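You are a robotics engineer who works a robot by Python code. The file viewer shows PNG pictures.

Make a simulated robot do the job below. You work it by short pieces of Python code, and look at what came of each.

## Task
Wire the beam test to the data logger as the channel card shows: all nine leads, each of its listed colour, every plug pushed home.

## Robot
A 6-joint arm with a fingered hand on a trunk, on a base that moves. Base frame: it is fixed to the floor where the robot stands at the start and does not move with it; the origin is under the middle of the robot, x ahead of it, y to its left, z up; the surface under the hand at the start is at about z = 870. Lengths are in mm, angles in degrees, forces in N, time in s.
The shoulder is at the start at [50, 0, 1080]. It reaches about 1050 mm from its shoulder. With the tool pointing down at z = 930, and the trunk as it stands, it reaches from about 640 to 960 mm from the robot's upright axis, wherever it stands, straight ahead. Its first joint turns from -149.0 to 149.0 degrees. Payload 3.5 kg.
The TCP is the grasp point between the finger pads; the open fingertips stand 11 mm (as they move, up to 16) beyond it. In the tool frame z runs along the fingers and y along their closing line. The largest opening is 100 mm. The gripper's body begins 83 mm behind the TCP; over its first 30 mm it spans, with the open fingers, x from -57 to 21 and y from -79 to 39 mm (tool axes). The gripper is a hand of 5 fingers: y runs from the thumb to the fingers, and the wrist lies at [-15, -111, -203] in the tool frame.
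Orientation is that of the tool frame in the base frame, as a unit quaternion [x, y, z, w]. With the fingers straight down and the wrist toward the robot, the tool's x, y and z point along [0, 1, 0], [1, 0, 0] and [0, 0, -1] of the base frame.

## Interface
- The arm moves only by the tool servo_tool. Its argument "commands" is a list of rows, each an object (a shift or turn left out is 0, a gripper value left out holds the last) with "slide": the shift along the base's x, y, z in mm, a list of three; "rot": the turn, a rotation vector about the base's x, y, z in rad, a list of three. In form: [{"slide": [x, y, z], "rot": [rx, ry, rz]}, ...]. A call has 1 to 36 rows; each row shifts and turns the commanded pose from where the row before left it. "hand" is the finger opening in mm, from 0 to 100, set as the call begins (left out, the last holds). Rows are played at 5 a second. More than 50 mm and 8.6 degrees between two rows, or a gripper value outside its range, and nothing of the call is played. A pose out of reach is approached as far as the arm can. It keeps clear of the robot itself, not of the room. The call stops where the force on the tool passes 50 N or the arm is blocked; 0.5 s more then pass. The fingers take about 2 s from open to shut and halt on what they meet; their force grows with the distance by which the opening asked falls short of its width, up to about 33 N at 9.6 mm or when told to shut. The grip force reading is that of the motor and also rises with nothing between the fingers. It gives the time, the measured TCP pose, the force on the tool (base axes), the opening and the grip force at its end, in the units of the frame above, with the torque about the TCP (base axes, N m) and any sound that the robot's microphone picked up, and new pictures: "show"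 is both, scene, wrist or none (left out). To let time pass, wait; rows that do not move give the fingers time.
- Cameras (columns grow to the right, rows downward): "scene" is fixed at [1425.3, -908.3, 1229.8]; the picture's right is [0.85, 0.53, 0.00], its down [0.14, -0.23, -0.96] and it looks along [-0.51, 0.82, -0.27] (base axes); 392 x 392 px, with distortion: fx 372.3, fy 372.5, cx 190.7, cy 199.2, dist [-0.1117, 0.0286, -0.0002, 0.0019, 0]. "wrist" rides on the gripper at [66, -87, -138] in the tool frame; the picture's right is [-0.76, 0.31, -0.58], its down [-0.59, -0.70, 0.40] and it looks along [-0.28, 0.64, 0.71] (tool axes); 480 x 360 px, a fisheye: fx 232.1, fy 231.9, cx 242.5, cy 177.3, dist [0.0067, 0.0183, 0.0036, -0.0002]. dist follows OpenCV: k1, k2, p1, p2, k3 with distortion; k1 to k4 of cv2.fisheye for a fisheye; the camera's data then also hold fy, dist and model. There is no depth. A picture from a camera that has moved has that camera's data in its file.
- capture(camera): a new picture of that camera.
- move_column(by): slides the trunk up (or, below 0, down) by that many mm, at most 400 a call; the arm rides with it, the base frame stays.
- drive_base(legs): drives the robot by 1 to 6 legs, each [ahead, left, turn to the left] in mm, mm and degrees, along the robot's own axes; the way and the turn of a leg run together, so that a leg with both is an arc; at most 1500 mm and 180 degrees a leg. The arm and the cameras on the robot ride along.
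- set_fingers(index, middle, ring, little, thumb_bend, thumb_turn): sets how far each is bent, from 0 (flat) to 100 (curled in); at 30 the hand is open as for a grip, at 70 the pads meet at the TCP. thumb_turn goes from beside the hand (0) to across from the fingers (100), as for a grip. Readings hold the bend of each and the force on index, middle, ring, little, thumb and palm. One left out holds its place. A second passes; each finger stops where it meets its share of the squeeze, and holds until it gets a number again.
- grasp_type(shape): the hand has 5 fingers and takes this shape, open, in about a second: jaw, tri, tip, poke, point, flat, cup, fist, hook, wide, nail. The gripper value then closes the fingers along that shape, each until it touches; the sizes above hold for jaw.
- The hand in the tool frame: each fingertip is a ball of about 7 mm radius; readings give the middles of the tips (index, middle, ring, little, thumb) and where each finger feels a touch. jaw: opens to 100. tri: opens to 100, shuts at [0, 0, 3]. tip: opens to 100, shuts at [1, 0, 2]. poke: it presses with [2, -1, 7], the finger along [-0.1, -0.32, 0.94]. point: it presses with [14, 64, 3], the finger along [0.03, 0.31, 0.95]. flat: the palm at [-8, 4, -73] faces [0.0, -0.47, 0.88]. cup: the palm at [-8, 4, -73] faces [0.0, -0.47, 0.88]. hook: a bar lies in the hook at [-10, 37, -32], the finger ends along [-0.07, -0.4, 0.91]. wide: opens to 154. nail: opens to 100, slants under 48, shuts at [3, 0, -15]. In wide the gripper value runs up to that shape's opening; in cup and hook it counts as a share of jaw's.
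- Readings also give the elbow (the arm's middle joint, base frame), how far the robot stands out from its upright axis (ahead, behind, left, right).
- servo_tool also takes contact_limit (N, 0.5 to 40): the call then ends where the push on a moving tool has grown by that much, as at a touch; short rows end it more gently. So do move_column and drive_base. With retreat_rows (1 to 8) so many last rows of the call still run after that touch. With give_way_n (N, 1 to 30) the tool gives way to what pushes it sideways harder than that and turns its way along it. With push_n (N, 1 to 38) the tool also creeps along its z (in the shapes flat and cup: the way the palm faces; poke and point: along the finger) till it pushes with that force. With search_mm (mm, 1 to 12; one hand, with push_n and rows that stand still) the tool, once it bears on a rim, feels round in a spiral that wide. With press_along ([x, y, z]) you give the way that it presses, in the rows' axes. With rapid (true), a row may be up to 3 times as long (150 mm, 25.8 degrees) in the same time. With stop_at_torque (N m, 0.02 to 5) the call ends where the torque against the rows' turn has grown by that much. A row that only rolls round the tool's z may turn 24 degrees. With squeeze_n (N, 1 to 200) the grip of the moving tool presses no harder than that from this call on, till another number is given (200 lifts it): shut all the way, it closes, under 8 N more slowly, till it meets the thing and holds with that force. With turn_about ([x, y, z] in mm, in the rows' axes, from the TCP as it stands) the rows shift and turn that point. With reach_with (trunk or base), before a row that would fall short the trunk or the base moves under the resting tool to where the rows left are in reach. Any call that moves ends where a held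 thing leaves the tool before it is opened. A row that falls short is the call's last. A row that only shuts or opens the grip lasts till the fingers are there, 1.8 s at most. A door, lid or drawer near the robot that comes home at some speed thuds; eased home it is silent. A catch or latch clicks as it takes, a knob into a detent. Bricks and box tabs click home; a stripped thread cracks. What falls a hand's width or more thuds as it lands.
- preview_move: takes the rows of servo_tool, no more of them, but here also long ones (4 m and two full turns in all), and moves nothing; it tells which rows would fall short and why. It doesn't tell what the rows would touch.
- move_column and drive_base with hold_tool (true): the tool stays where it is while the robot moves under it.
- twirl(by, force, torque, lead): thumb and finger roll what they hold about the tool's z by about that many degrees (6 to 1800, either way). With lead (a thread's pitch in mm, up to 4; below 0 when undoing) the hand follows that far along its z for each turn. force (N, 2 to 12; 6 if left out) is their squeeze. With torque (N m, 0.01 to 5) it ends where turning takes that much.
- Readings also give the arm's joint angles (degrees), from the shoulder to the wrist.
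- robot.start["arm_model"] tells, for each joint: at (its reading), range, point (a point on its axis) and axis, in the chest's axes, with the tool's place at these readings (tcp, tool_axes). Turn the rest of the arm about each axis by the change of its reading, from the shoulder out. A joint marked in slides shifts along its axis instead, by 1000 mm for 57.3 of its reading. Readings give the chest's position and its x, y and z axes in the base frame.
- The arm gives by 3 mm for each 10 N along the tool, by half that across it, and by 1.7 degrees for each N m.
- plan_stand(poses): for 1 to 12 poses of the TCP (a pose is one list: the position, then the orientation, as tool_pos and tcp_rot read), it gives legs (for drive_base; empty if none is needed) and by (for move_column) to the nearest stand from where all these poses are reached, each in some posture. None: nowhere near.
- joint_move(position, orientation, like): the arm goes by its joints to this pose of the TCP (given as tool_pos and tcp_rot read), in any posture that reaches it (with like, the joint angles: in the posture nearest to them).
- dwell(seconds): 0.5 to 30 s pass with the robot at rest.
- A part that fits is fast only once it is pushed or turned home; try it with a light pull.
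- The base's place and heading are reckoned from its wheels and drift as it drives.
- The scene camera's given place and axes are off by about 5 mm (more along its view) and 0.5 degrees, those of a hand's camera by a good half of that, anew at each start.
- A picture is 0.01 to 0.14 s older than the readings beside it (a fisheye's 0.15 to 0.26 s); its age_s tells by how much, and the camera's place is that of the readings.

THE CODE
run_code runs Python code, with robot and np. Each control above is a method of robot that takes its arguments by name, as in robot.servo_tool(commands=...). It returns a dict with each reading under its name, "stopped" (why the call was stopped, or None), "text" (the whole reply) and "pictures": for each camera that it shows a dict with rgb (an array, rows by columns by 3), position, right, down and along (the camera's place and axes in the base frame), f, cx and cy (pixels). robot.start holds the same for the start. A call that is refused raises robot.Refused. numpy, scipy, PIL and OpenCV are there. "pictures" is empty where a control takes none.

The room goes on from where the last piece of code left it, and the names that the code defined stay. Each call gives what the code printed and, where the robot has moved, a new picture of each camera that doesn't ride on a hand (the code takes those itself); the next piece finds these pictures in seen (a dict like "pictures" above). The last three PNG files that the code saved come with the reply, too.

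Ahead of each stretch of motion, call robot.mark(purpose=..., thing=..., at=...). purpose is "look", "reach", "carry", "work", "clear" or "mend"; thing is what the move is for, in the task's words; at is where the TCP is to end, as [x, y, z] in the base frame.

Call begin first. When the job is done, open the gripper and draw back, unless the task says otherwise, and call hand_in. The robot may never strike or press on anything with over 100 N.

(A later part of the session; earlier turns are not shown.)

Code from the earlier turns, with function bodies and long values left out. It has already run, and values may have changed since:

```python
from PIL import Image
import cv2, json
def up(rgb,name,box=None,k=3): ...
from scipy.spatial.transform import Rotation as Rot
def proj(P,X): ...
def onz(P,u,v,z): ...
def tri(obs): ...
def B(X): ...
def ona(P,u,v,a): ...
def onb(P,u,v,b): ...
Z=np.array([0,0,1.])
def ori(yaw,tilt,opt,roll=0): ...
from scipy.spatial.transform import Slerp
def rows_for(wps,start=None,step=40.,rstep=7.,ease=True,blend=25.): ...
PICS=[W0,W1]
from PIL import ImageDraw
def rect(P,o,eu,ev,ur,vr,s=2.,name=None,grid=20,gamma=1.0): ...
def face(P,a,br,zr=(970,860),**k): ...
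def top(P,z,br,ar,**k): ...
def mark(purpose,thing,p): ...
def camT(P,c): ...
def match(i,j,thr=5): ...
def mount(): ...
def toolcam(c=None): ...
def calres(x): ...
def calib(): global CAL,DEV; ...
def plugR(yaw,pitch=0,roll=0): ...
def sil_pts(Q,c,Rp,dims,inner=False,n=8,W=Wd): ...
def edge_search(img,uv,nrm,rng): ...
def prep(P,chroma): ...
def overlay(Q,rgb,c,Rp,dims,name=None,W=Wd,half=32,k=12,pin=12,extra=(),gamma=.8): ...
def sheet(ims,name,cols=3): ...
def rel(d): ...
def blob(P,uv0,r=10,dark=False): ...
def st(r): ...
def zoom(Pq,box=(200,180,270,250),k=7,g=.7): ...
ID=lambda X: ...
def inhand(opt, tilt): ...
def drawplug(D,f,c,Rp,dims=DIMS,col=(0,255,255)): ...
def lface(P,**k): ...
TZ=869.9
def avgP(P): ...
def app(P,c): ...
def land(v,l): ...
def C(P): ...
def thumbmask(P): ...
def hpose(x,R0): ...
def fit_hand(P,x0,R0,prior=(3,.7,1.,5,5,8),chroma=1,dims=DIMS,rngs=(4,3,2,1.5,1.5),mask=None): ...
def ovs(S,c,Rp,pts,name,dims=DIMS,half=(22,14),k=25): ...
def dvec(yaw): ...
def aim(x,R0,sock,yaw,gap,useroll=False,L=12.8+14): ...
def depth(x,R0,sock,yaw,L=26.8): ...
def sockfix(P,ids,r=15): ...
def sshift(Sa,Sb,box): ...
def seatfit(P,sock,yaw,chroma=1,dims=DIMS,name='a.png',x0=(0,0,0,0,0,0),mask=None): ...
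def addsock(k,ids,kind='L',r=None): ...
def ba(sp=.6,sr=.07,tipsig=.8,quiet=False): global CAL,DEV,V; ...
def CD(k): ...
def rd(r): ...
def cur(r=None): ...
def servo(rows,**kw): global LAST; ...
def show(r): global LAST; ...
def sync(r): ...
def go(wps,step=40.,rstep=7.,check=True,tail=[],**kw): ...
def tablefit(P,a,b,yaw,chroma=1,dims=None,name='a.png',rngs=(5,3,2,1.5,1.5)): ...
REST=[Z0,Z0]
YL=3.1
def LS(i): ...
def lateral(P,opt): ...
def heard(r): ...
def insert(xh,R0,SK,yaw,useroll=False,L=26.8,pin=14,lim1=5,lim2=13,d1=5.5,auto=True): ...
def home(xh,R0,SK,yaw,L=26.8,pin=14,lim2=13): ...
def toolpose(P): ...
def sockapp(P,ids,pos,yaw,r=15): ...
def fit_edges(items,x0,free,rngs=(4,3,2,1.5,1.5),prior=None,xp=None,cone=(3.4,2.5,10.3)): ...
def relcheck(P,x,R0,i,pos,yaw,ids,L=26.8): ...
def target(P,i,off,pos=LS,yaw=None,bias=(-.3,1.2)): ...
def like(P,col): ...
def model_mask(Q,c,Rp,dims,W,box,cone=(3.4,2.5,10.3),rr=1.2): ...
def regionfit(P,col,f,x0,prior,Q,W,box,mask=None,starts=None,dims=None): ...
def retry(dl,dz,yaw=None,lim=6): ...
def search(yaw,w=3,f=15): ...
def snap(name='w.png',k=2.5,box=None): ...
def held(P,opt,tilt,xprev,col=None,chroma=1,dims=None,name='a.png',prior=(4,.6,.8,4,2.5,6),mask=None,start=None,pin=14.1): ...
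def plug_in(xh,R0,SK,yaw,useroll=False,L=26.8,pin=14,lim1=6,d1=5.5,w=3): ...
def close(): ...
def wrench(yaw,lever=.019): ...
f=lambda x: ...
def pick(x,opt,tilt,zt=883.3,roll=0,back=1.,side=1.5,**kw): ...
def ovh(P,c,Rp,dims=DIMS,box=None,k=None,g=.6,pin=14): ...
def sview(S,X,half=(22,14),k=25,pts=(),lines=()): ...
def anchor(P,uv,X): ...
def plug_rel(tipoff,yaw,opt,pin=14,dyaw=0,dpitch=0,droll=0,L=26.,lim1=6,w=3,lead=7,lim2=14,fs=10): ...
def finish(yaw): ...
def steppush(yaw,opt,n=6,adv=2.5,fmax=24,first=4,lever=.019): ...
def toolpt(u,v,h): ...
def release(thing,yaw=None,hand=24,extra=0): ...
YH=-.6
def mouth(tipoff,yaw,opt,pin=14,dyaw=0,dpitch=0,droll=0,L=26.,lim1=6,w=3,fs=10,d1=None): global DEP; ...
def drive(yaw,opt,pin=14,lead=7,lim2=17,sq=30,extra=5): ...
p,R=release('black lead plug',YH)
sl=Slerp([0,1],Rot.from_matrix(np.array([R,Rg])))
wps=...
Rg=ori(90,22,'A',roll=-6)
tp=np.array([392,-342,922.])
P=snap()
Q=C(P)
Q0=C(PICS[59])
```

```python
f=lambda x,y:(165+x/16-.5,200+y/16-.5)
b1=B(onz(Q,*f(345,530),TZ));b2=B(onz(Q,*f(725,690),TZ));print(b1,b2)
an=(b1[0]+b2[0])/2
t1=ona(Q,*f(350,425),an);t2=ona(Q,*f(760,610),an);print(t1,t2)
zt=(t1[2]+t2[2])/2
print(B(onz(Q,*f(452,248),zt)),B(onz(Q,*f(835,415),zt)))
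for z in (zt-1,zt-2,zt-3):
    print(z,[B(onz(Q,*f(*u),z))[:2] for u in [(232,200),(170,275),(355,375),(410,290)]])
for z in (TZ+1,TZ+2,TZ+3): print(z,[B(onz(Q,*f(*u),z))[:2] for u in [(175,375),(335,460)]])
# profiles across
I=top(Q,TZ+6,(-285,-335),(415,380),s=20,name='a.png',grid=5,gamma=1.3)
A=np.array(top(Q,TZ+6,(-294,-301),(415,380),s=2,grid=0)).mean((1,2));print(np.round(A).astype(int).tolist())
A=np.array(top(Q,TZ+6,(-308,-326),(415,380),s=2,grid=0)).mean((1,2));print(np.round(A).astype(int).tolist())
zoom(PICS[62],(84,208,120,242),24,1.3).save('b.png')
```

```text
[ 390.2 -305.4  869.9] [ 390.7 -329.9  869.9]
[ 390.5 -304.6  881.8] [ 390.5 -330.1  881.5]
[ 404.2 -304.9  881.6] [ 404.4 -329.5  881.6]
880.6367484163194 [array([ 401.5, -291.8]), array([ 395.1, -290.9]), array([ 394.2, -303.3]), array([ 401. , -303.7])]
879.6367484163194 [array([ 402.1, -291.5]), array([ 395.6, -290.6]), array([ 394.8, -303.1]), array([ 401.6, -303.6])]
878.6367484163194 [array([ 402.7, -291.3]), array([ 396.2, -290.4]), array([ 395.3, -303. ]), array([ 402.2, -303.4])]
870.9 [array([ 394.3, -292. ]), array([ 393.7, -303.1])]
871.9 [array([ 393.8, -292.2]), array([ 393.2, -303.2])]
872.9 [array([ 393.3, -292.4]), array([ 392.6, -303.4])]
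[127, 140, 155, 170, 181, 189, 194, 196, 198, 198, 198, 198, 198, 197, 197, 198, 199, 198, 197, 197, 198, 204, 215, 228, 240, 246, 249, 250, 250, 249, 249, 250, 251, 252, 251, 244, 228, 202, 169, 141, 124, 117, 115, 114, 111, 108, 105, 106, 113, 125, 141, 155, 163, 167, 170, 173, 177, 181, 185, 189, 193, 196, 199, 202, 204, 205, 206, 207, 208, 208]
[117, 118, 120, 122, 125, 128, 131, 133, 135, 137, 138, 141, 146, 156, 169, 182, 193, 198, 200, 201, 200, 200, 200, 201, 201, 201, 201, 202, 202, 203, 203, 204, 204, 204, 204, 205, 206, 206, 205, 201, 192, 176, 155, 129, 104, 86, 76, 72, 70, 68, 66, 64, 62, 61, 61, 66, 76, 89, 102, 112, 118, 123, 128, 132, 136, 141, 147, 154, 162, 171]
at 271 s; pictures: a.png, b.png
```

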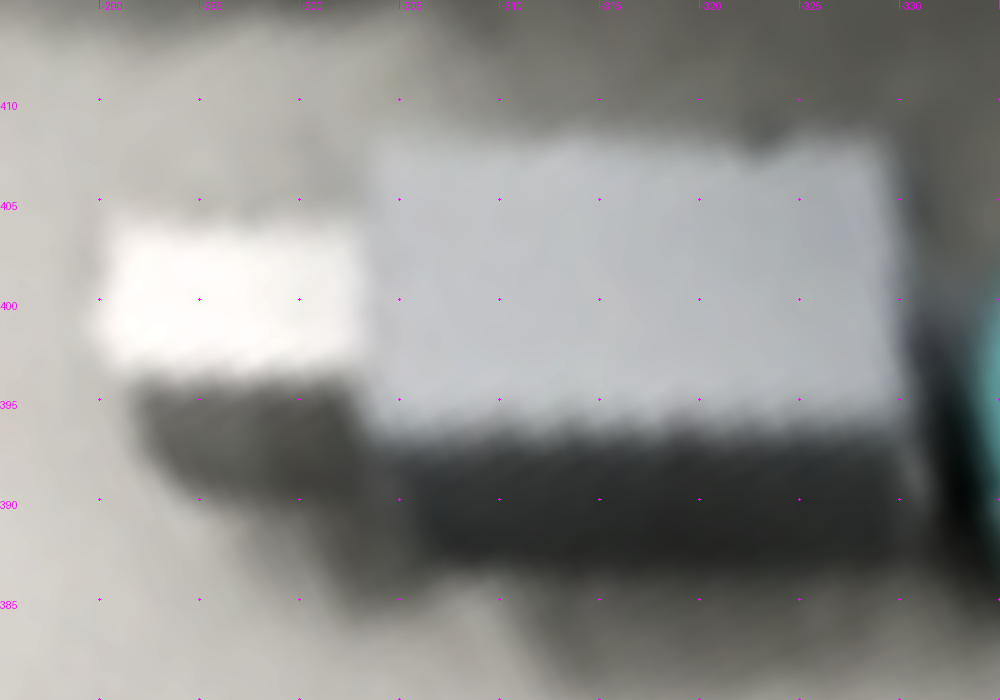

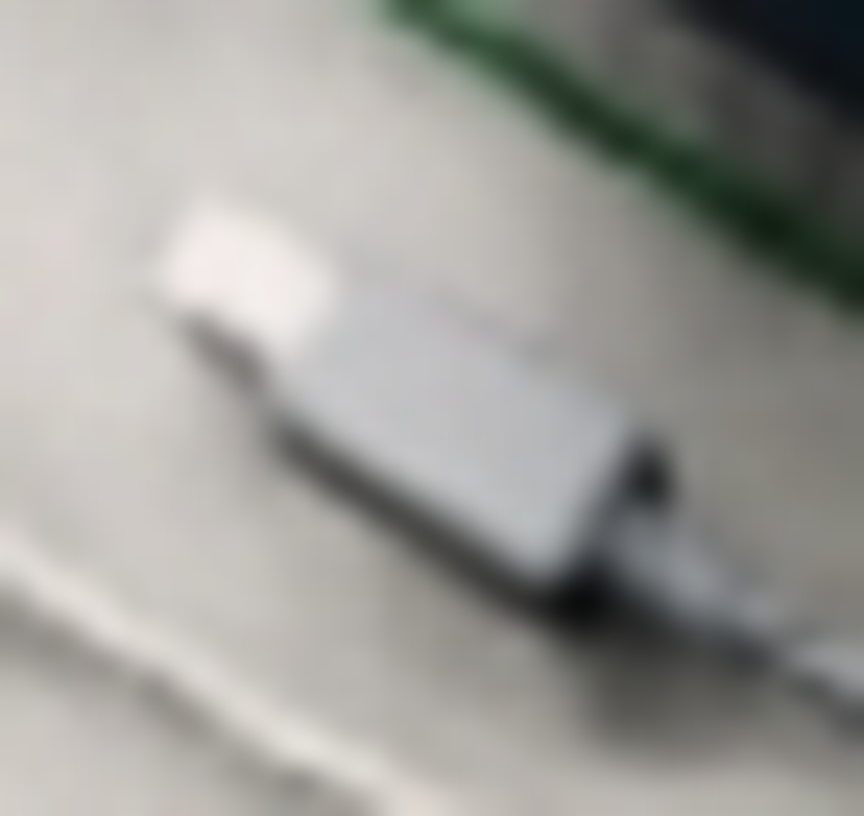

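```python
print(LAST['fingertips'][0],LAST['fingertips'][4],LAST['opening'])
GD=np.array([25.4,14,12.])
x=tablefit(P,397.3,-317.4,90,chroma=0,dims=GD,rngs=(1.5,1.2,1))
p,R=toolpose(P);pe,Re=cur();print(pe-p)
Rg=ori(90,22,'A',roll=-5)
tg=np.array([394.0,-321,883.5])+(pe-p)*.5
mark('reach','grey lead plug',tg)
r=go([(tg+[0,0,16],Rg)],step=16,hand=24)
print(r['fingertips'][0],r['fingertips'][4])
r=go([(tg,Rg)],step=5,contact_limit=4);print(r['touch'])
P=snap()
```

```text
[-0.1, 21.3, 4.0] [-0.2, -21.8, 3.5] 25.7
plug on bench [ 396.6 -317.1   89.6] 0.31
[-0.8 -0.1 -0.6]
t 272.6 tcp [ 393.4 -319.8  898.5] F [-0.2  1.1 -0.4] open 23.9 ff [0.0, 0.0, 0.0, 0.0, 0.0, 0.0] [] 
[0.1, 19.3, 3.5] [0.2, -20.2, 2.8]
t 273.8 tcp [ 395.2 -321.6  884.9] F [-0.2 -0.8  2.2] open 23.9 ff [0.1, 0.0, 0.1, 0.0, 0.0, 0.0] [] 
Traceback (most recent call last):
  File "code104", line 10, in <module>
    r=go([(tg,Rg)],step=5,contact_limit=4);print(r['touch'])
                                                 ~^^^^^^^^^
KeyError: 'touch'
at 274 s; pictures: scene, a.png
```

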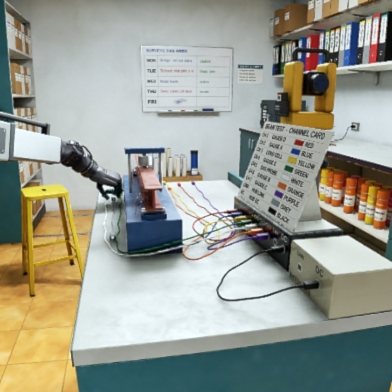

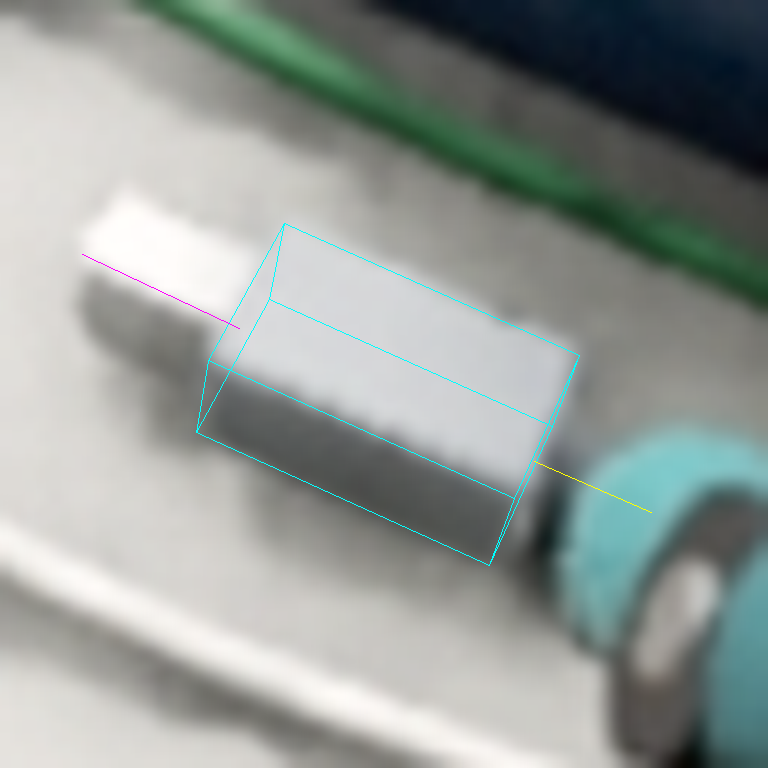

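```python
P=snap(box=(140,130,340,310),k=5);print(cur()[0],toolpose(P)[0],B(LAST['force']),LAST.get('mean force'))
```

```text
pic 64
[ 394.3 -321.3  884. ] [ 394.8 -321.2  884.4] [-0.2 -0.8  2.2] None
at 274 s; pictures: w.png
```

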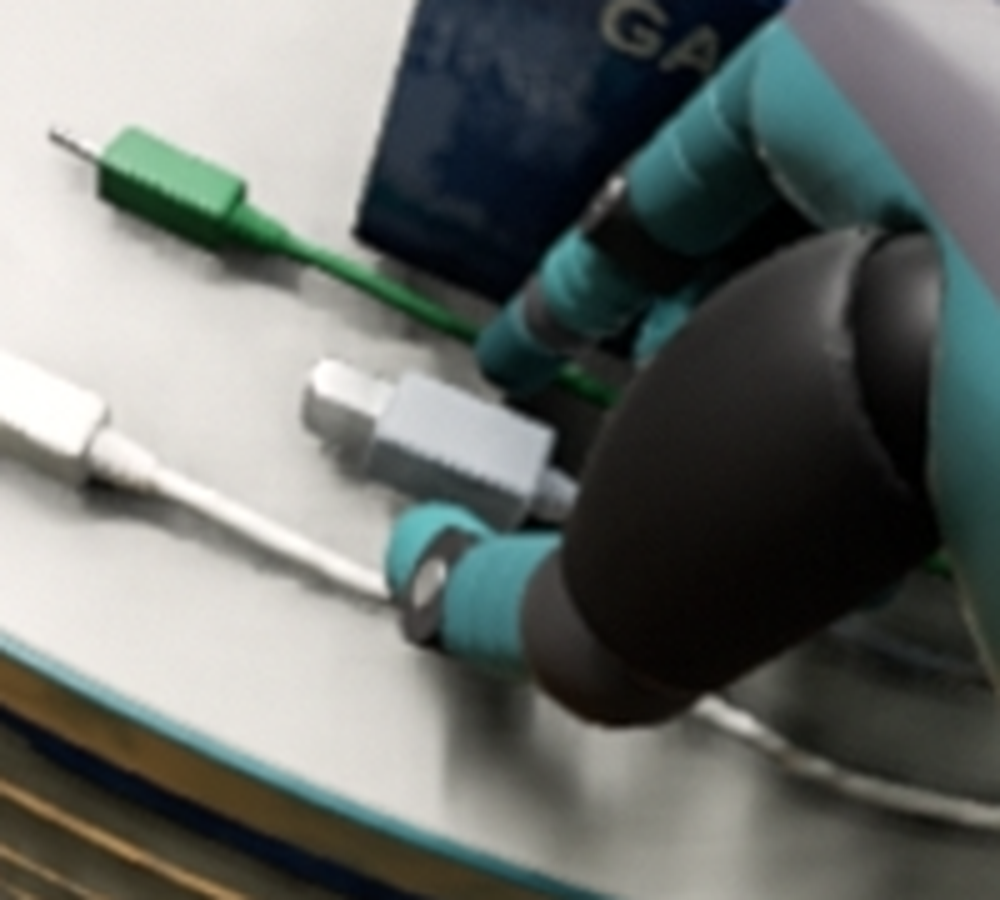

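```python
mark('reach','grey lead plug',cur()[0])
r=close()
p,R=cur()
mark('carry','grey lead plug to logger LINK',[725,-912,960])
r=go([(p+[-3,-6,25],R),(np.array([390,-345,960.]),ori(90,22,'A'))],step=25,tail=REST)
P=snap(box=(140,130,340,310),k=5);print(r['fingertips'][0],r['fingertips'][4],r.get('touch'))
RG=inhand('A',22)
xg=held(P,'A',22,[3.5,0,-6.0,0,0,0],chroma=0,dims=GD,pin=12.5)
```

```text
t 276.1 tcp [ 393.6 -321.3  883.1] F [-1.9 -0.9  3.7] open 15.3 ff [18.8, 0.0, 0.2, 0.1, 19.8, 0.1] [] 
[0.7, 15.2, 3.1] [1.1, -8.0, 1.5] [[1.0, 11.2, 2.6], None, None, None, [1.4, -4.0, 3.7]]
t 277.6 tcp [ 391.9 -345.2  959.2] F [-0.2  0.8 -1.1] open 8.6 ff [19.5, 0.0, 0.0, 0.0, 19.6, 0.1] [] 
pic 65
[1.4, 13.1, 2.7] [0.1, -9.9, 2.1] [[0.7, 11.4, 3.7], None, None, None, [0.1, -4.6, 2.2]]
held [ 3.3 -2.4 -6.2  3.4  0.1  2.4  0.8] tip [28.4 -0.9 -6.1] 0.5
at 278 s; pictures: scene, w.png, a.png
```

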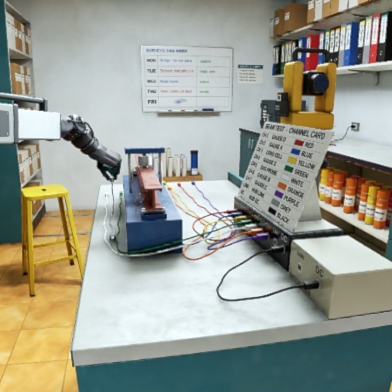

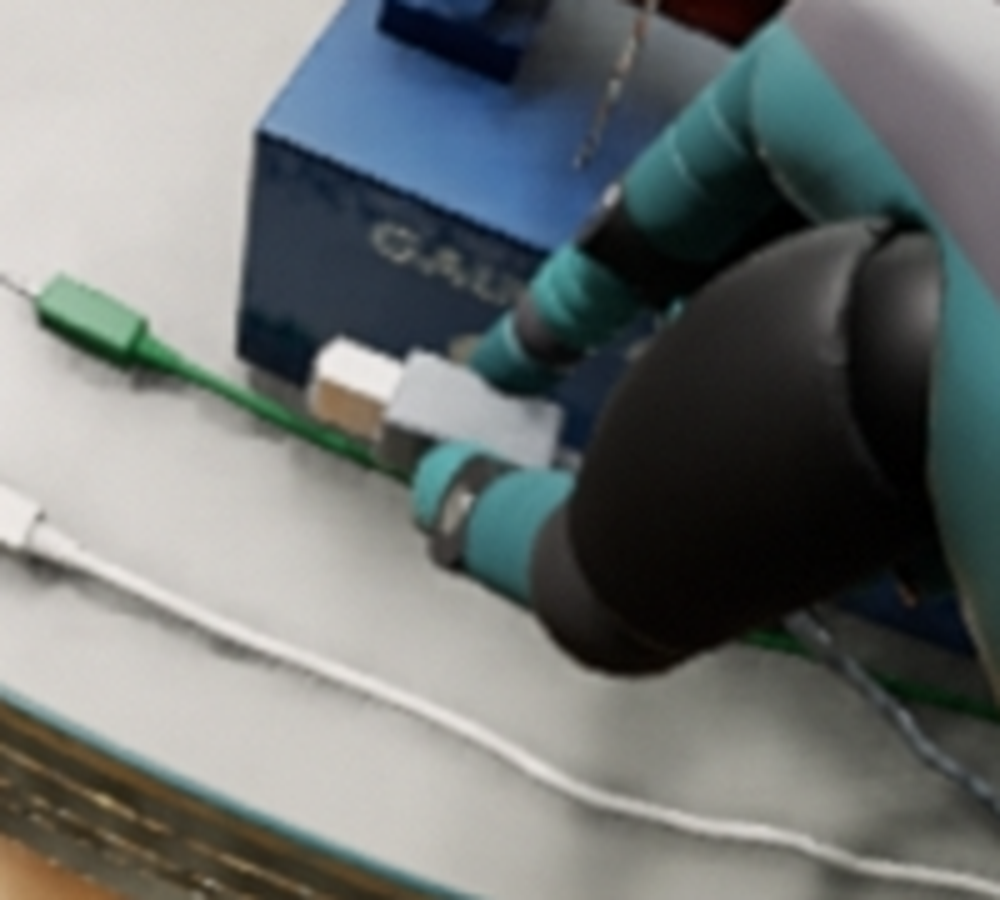

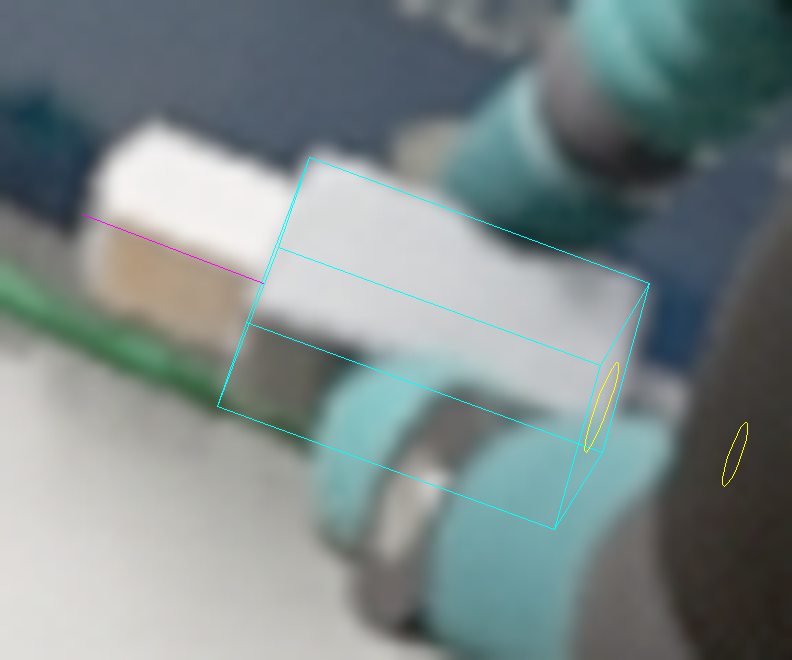

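```python
def pv(wps,start=None):
    rows=rows_for(wps,start=start,step=120,rstep=20,ease=False)
    return robot.preview_move(commands=rows[:36])['text'][:600],len(rows)
SH=np.array([-35,-980,1211.])
def wd(p,R): return round(float(np.linalg.norm(p+R@np.array([-15,-111,-203.])-SH)))
def Wp(a,b,z,yaw,tilt=22,opt='A',roll=0): return (np.array([a,b,z],float),ori(yaw,tilt,opt,roll))
w1=[Wp(392,-400,1060,90),Wp(400,-500,1175,90,18,roll=4),Wp(408,-610,1255,90,12,roll=8),Wp(410,-660,1350,90,10,roll=10)]
w2=[Wp(410,-800,1365,85,10,roll=10),Wp(450,-900,1350,65,10,roll=6),Wp(515,-955,1290,45,10),Wp(530,-950,1240,45,10),Wp(590,-905,1130,30,15),Wp(680,-895,1020,10),Wp(715,-912,965,3)]
print([wd(*w) for w in w1+w2])
print(pv(w1+w2))
print(LAST['joint angles'],[ (j['range']) for j in robot.start['arm_model']['joints']] if 'joints' in robot.start['arm_model'] else robot.start['arm_model'])
```

```text
[584, 549, 540, 578, 536, 521, 521, 510, 541, 633, 680]
('every row is in reach\nfingertips at the last pose, as now bent (base frame): [[1156.0, -187.0, 962.0], [1115.0, -187.0, 1007.0], [1101.0, -196.0, 1007.0], [1095.0, -206.0, 1011.0], [1138.0, -172.0, 963.0]]', 11)
[-102.8, 83.8, 0.0, 8.7, -28.5, -50.0, 79.3] {'at': [-22.88, 109.0, 0.0, 8.07, -14.04, -74.68, 22.4], 'range': [[-147.0, 147.0], [38.0, 138.0], [0.0, 0.0], [0.0, 19.0], [-164.0, 164.0], [-115.0, 115.0], [-172.0, 172.0]], 'point': [[50.6, -1.1, -129.7], [50.7, -1.3, 0.3], [364.4, 130.9, 117.4], [504.5, 190.0, 169.8], [504.5, 190.0, 169.8], [591.6, 226.7, 202.3], [630.7, 226.8, 150.4]], 'axis': [[-0.0006, 0.0012, -1.0], [0.3888, -0.9213, -0.0013], [0.0, 0.0, 0.0], [0.8713, 0.3672, 0.3254], [0.8713, 0.3672, 0.3254], [0.3045, -0.9248, 0.2281], [0.6013, 0.0009, -0.799]], 'slides': [False, False, False, True, False, False, False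], 'tcp': [702.7, 242.0, -0.7], 'tool_axes': [[0.0, 1.0, 0.0011], [1.0, 0.0, -0.0006], [-0.0006, 0.0011, -1.0]]}
at 278 s; pictures: scene
```

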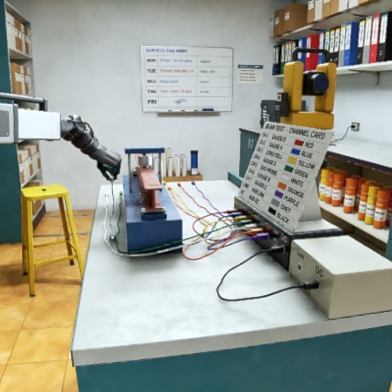

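```python
def smooth(rows,n=6):
    S=np.array([r['slide'] for r in rows]);T=np.array([r.get('rot',[0,0,0]) for r in rows]);k=np.ones(n)/n
    S2=np.stack([np.convolve(S[:,i],k) for i in range(3)],1)
    # rotations: follow the same averaged progress along the original path
    Rs=[Rot.identity()]
    for t in T: Rs.append(Rot.from_rotvec(t)*Rs[-1])
    sl=Slerp(np.arange(len(Rs)),Rot.concatenate(Rs));s=np.clip(np.r_[0,np.cumsum(np.convolve(np.ones(len(T)),k))],0,len(T));Qs=sl(s)
    return [dict(slide=list(map(float,S2[i])),rot=list(map(float,(Qs[i+1]*Qs[i].inv()).as_rotvec()))) for i in range(len(S2))]
def gos(wps,step=40,rstep=7,n=6,tail=[],**kw):
    rows=smooth(rows_for(wps,step=step,rstep=rstep,ease=False),n)+tail
    assert len(rows)<=36,len(rows)
    p=robot.preview_move(commands=rows)
    if not p['text'].startswith('every row is in reach'): raise RuntimeError(p['text'])
    r=servo(rows,**kw);show(r);return r
w1=[Wp(392,-400,1060,90),Wp(398,-500,1175,90,20,roll=3),Wp(400,-620,1250,90,15,roll=6),Wp(402,-665,1270,90,14,roll=7),Wp(402,-680,1355,90,12,roll=8)]
print([wd(*w) for w in w1])
r=gos(w1,step=36,n=5,tail=REST)
P=snap()
S=robot.capture(camera='scene')['pictures']['scene'];up(S['rgb'],'s.png',(40,0,260,300),4)
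```

```text
[584, 540, 513, 506, 556]
t 282.2 tcp [ 401.2 -679.3 1356. ] F [1.  0.6 0.7] open 8.6 ff [17.7, 0.1, 0.0, 0.0, 17.8, 0.0] [] 
pic 66
at 283 s; pictures: scene, w.png, s.png
```

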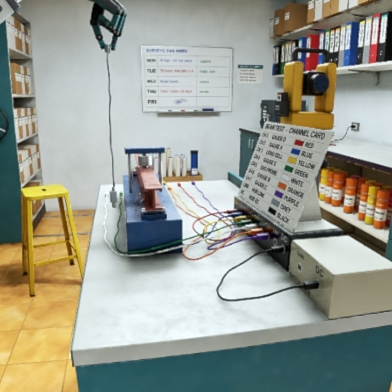

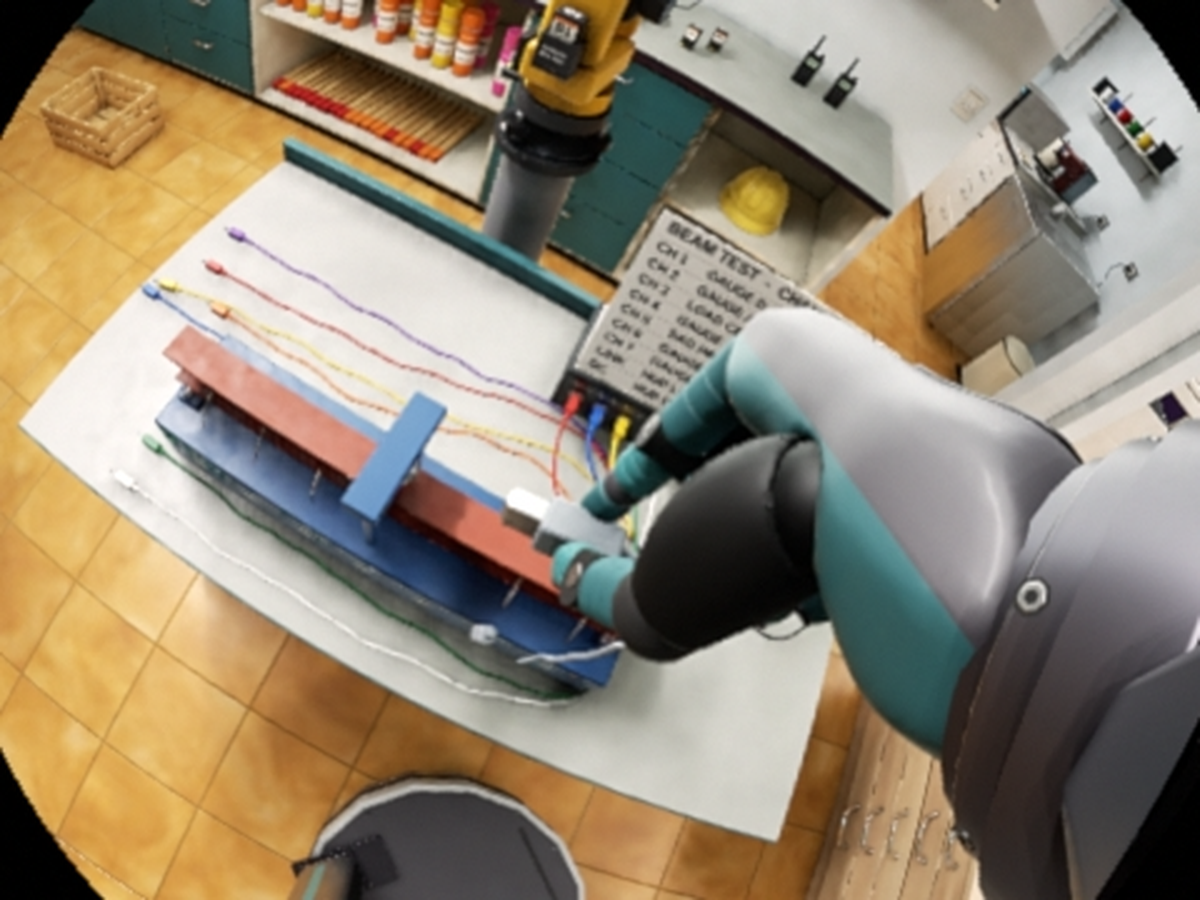

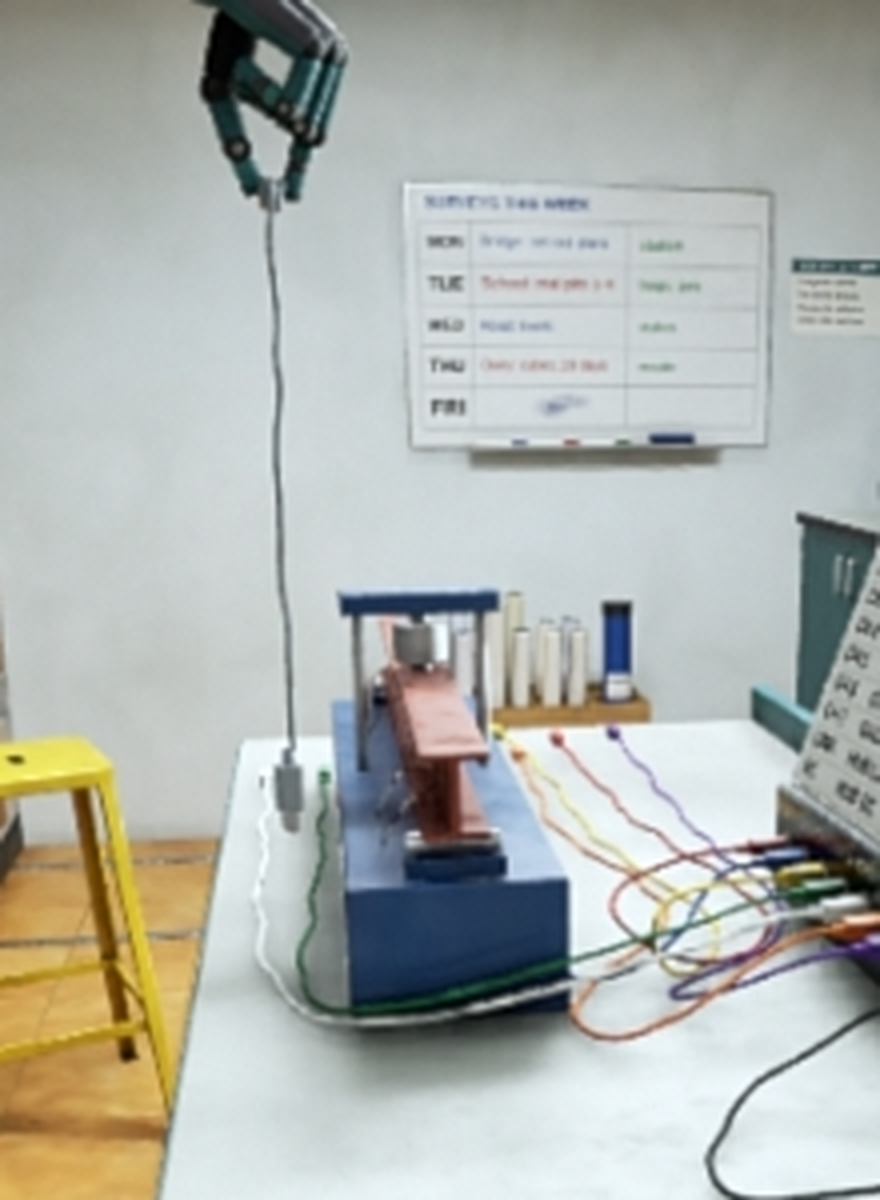

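```python
Q=C(P)
X,e=tri([(Q,483/2.5-.3,633/2.5-.3),(S,40+290/4-.4,790/4-.4)]);X=B(X);print(X,e,X-cur()[0])
print(onb(S,40+290/4-.4,833/4-.4,X[1]+5))
xg2=held(P,'A',22,xg,chroma=0,dims=GD+.6,pin=12.5,start=xg)
top(Q,TZ+3,(-50,-850),(850,330),s=1.6,name='b.png',grid=50)
```

```text
[ 409.9 -696.3  979.9] [10.6, 10.6] [   8.2  -16.6 -375.5]
[ 397.7 -691.3  947.9]
held [ 4.  -3.  -6.2 -3.8 -0.1 -1.3 -0. ] tip [29.4 -4.7 -6.3] 0.39
at 283 s; pictures: a.png, b.png
```

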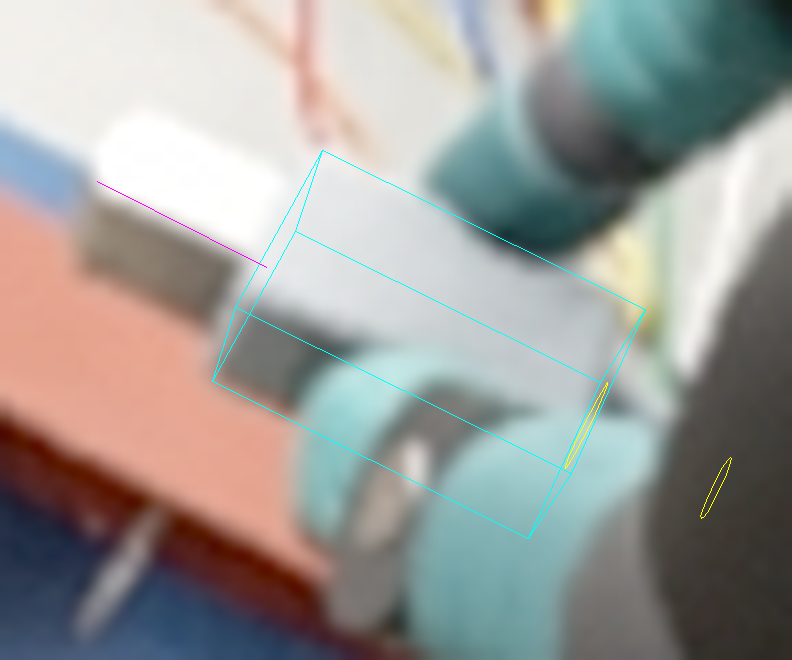

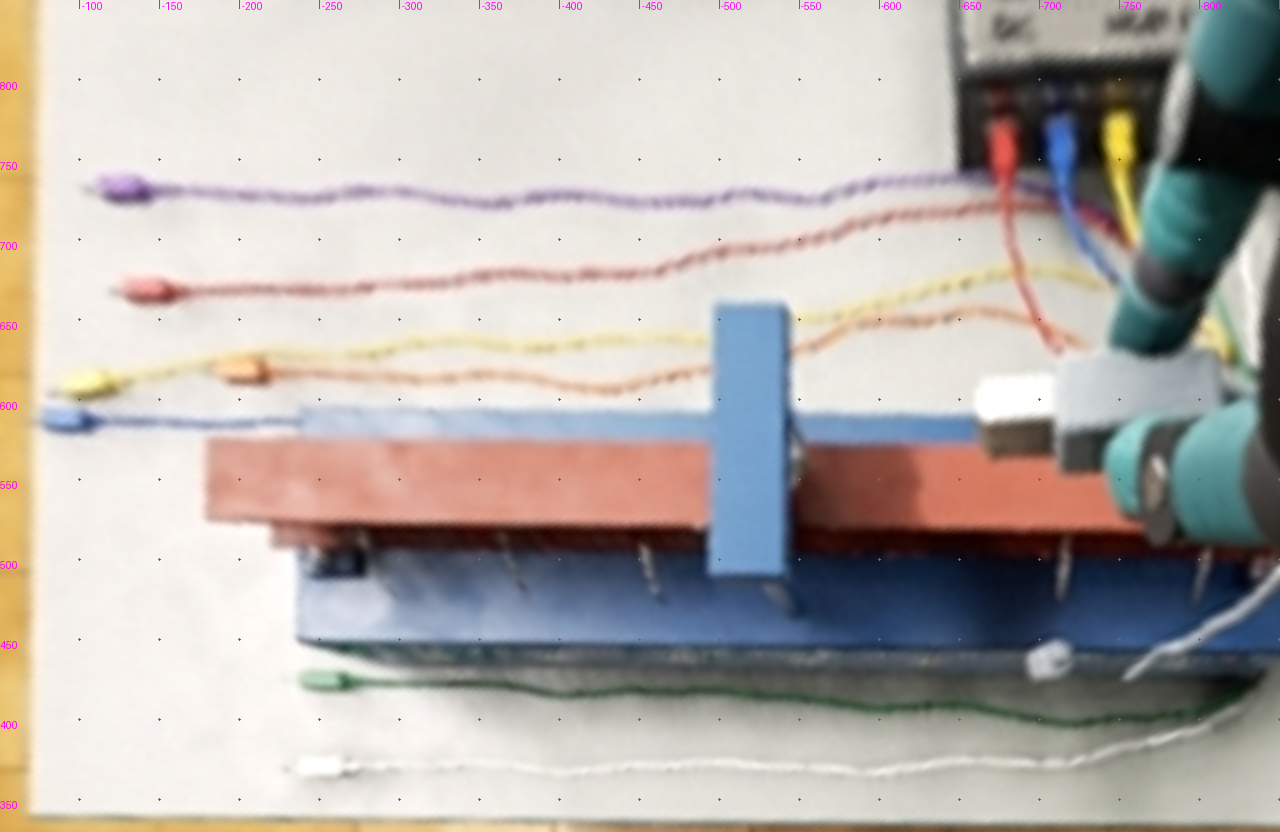

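```python
Q0=C(PICS[59]);print(LS(7),LS(8),onz(Q0,660/2.5-.3,302/2.5-.3,914.),B(onz(Q0,660/2.5-.3,302/2.5-.3,914.)))
LK=np.array([759.,-909,914.])
tp,tR=aim(np.array([3.6,-2.8,-6.2,0,0,0]),RG,LK,YL,20,L=25.2);print(tp)
w2=[Wp(408,-830,1362,85,12,roll=8),Wp(470,-965,1345,66,10,roll=5),Wp(512,-990,1305,52,10),Wp(526,-978,1265,48,10),Wp(565,-938,1215,44,12),Wp(615,-908,1120,30,16),Wp(680,-905,1000,10),(tp+[-3,0,12],tR)]
print([wd(*w) for w in w2])
mark('carry','grey lead plug to logger LINK',tp)
r=gos(w2,step=32,n=6,tail=REST)
P=snap();Q=C(P)
S=robot.capture(camera='scene')['pictures']['scene'];up(S['rgb'],'s.png',(70,190,330,350),4)
```

```text
[ 760.1 -918.1  914.2] [ 762.3 -957.9  914.2] [1178.4 -148.   914. ] [ 760.9 -911.9  914. ]
[ 710.1 -908.8  920.2]
[516, 525, 519, 513, 528, 559, 631, 677]
t 290.0 tcp [ 708.3 -908.1  933.8] F [-0.7  0.3 -0.3] open 8.6 ff [18.0, 0.1, 0.0, 0.0, 18.1, 0.1] [] 
pic 67
at 290 s; pictures: scene, w.png, s.png
```

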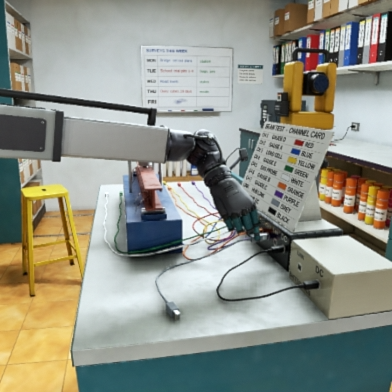

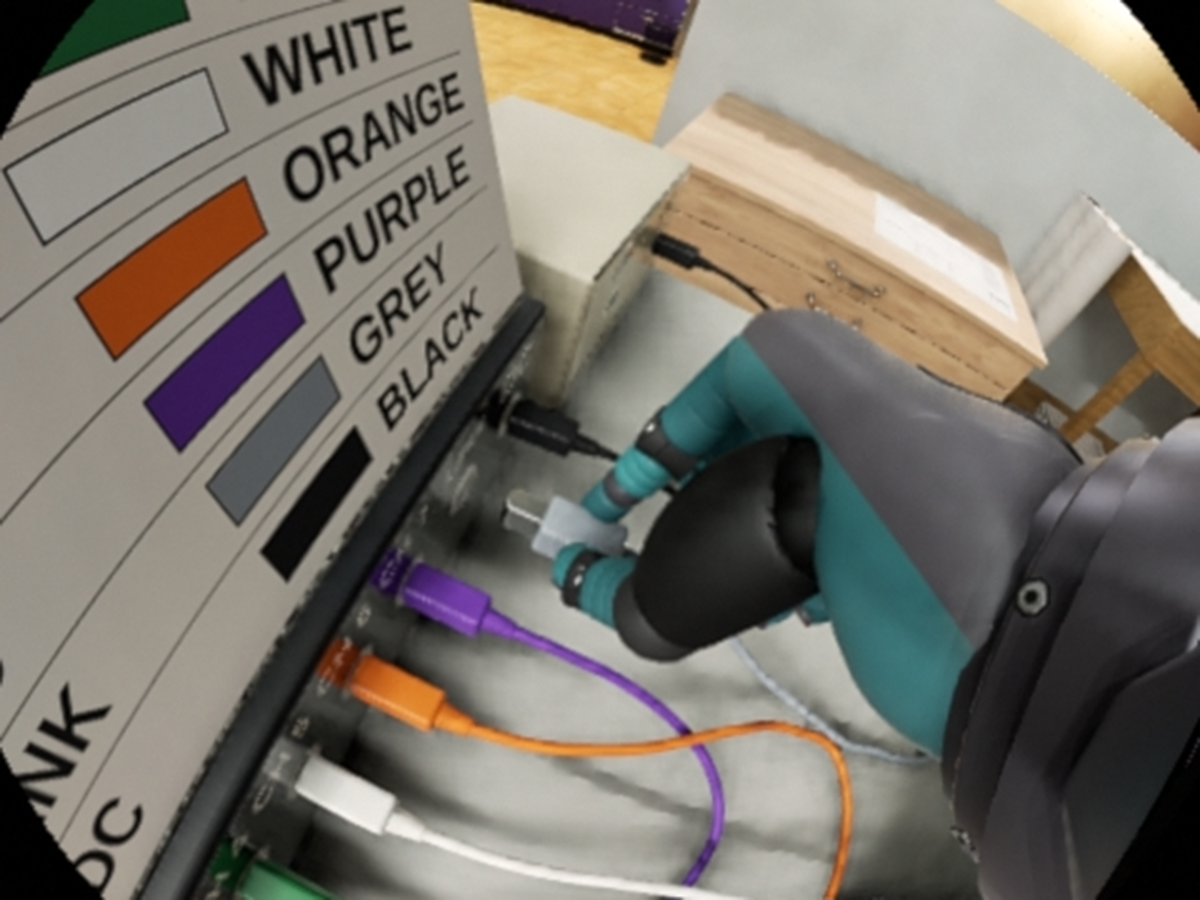

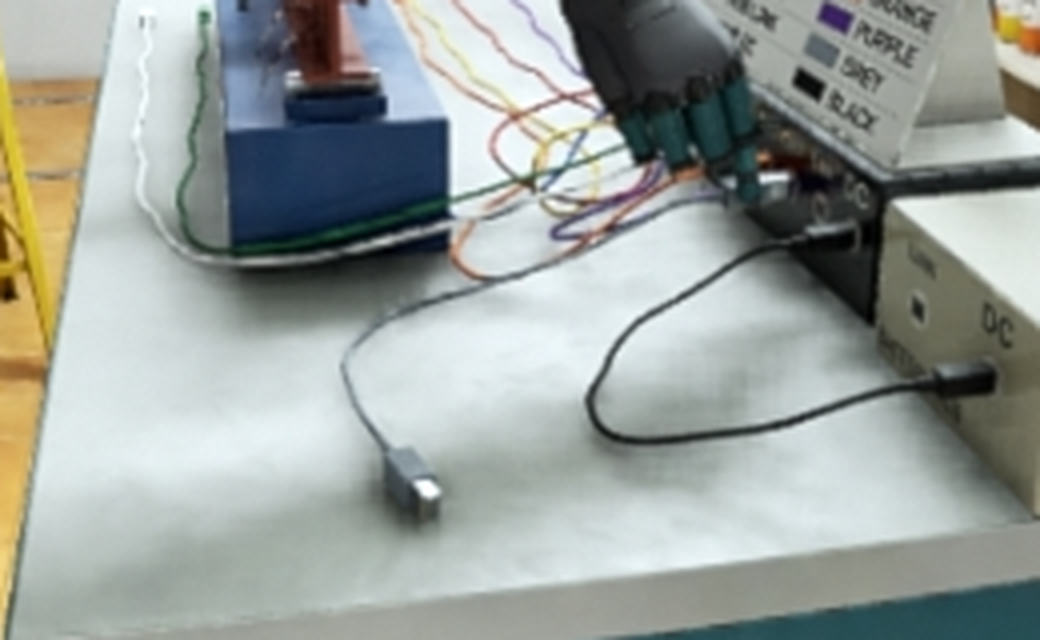

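```python
print(LS(5),LS(6),LS(7),LS(8))
x6,I6=seatfit(P,LS(6)+[0,7,0],YL,name=None);x5,I5=seatfit(P,LS(5)+[0,7,0],YL,name=None)
xg3=held(P,'A',22,xg2,chroma=0,dims=GD+.6,pin=12.5,start=xg2,name='c.png')
Rs=plugR(YL)
for k,da in enumerate((0,)):
    I=rect(Q,LS(7)+[0,7,0]+dvec(YL)*da,Rs[:,1],Z,(90,-70),(45,-45),s=6,grid=10,gamma=.55)
I0=rect(C(PICS[59]),LS(7)+[0,7,0],Rs[:,1],Z,(90,-70),(45,-45),s=6,grid=10,gamma=.55)
sheet([I,I0],'b.png',1)
zoom(P,(140,145,260,275),8,.6).save('a.png')
```

```text
[ 756.1 -844.5  914.2] [ 758.  -878.9  914.2] [ 760.1 -918.1  914.2] [ 762.3 -957.9  914.2]
seat: front face ahead of socket, left, up, ypr [-3.2 -4.   0.3 -0.  -0.1  7.6] 0.51
seat: front face ahead of socket, left, up, ypr [-3.5 -3.4  9.6  0.2 -0.2  1.6] 1.23
held [ 4.8 -3.6 -6.4 -0.4  0.6 -1.9  0.1] tip [30.3 -3.8 -6.2] 0.27
at 290 s; pictures: c.png, b.png, a.png
```

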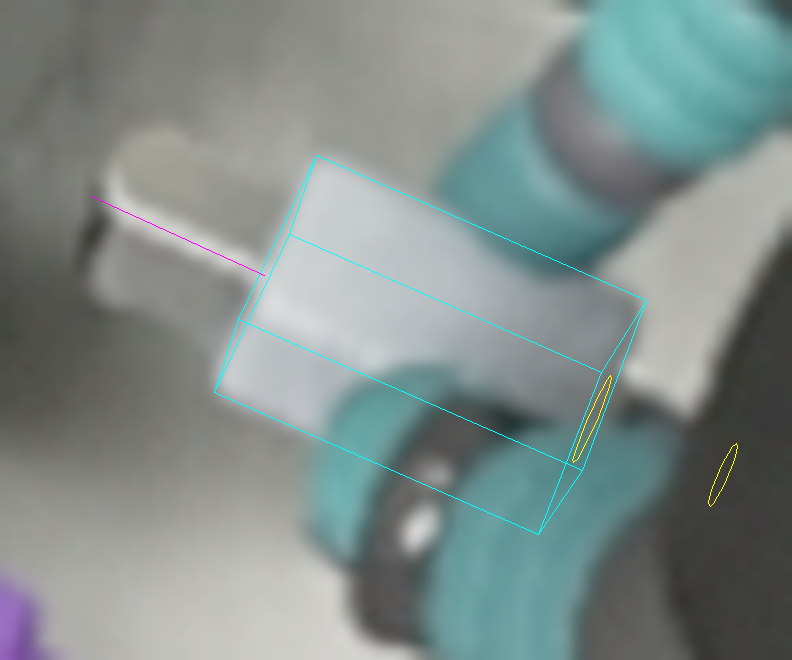

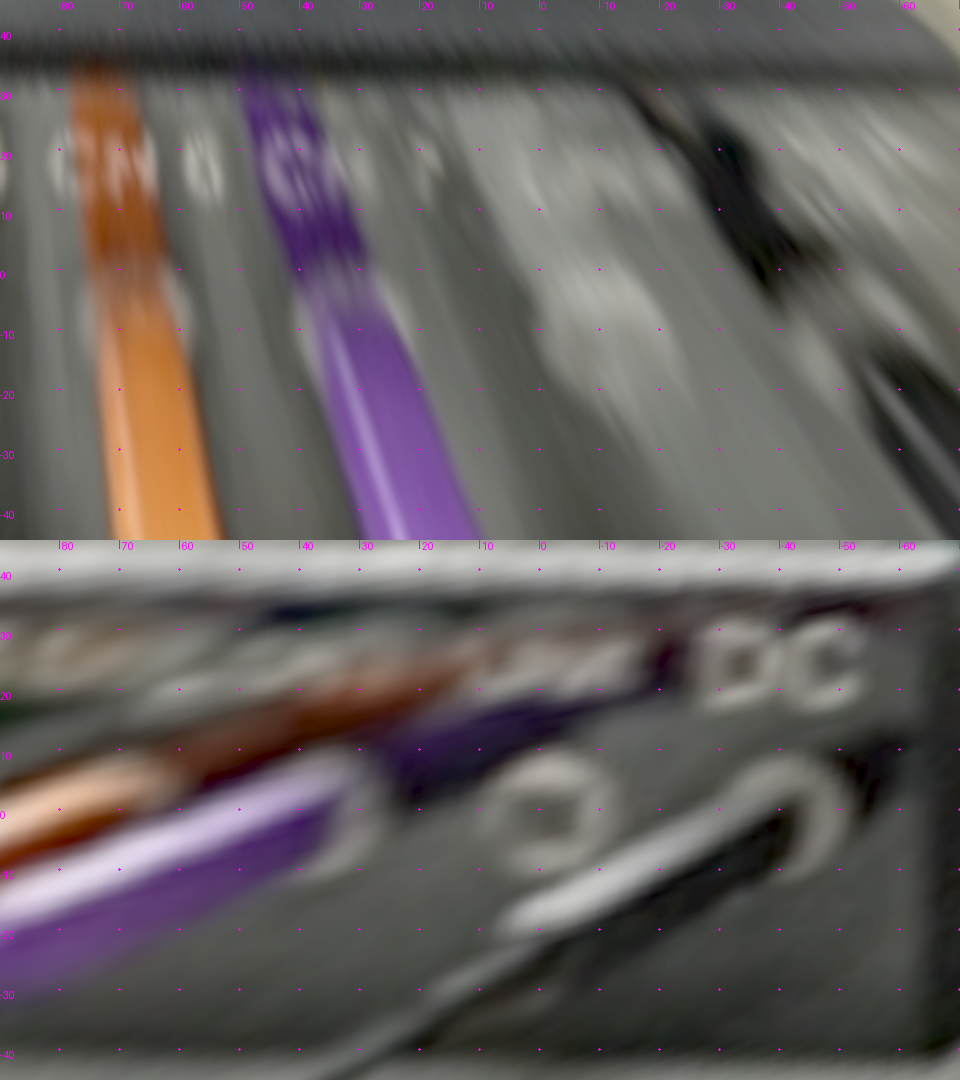

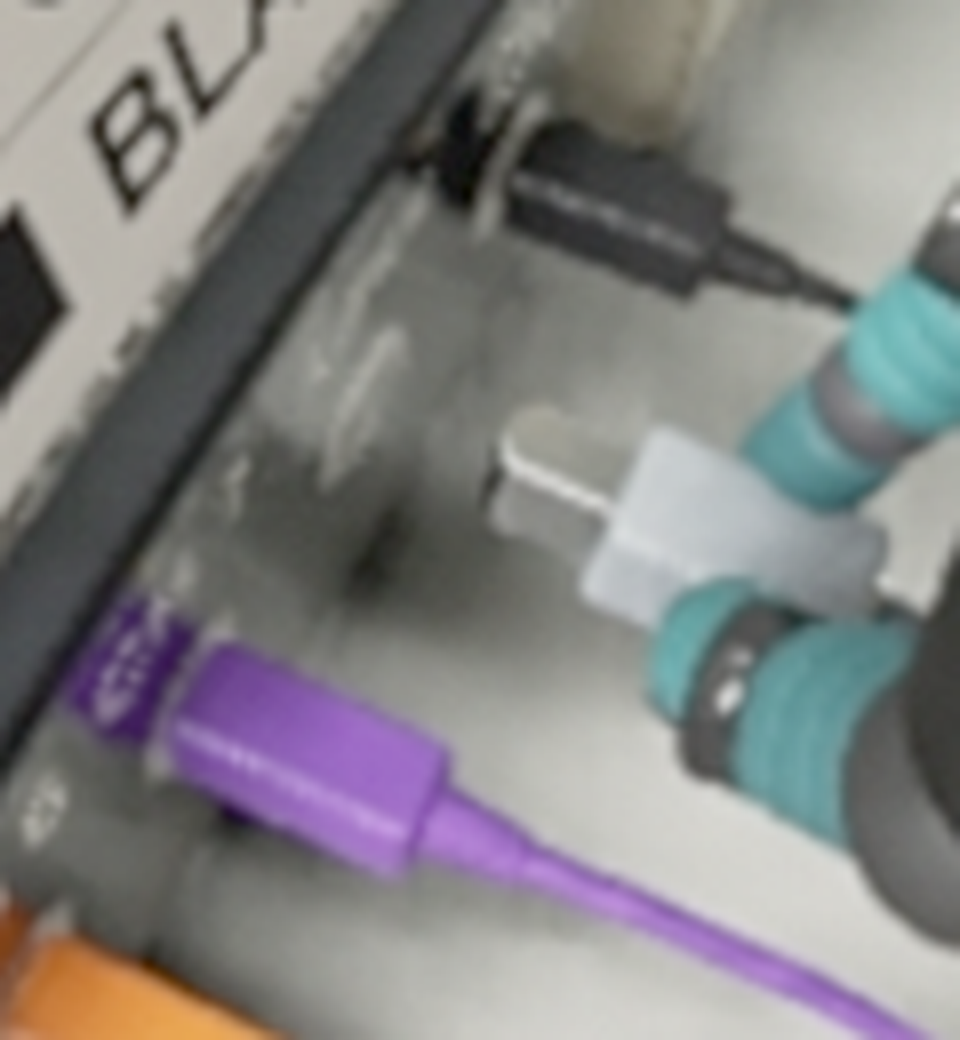

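```python
I1=zoom(S,(160,296,188,324),22,.8);I2=zoom(S,(246,222,282,250),22,.8).crop((100,0,716,616))
sheet([I1,I2],'a.png',2)
Xf=B(onz(S,70+408/4-.4,190+480/4-.4,TZ+7));print(Xf,B(S['position']))
# tip cross-section in the held pictures: rectified across the plug axis
ims=[]
for k,x in ((65,xg),(66,xg2),(67,xg3)):
    Pk=PICS[k];c,Rp=hpose(x,RG);T=toolcam();vw=T['position']-c;vw-=Rp[:,0]*(vw@Rp[:,0]);print(Rp.T@vw);vw/=np.linalg.norm(vw);ev=np.cross(vw,Rp[:,0])
    U,V=np.meshgrid(np.linspace(30,0,600),np.linspace(-14,14,560));X=c+U[...,None]*Rp[:,0]+V[...,None]*ev
    uv=proj(T,X.reshape(-1,3)).reshape(560,600,2).astype(np.float32);im=cv2.remap(Pk['rgb'],uv[...,0],uv[...,1],cv2.INTER_CUBIC)
    I=Image.fromarray((255*(im/255.)**.8).astype(np.uint8));D=ImageDraw.Draw(I)
    for v in range(-12,13,2): D.line([0,(v+14)*20,12,(v+14)*20],fill=(255,0,255));D.text((14,(v+14)*20-5),str(v),fill=(255,0,255))
    for u in range(0,30,2): D.line([(30-u)*20,0,(30-u)*20,10],fill=(255,0,255));D.text(((30-u)*20-4,12),str(u),fill=(255,0,255))
    ims.append(I)
sheet(ims,'b.png',3)
```

```text
[  497.  -1082.5   876.9] [  422.9 -1636.3  1229.8]
[  0.   97.  158.4]
[  0.   87.5 164.5]
[  0.   86.2 165.7]
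at 290 s; pictures: a.png, b.png
```

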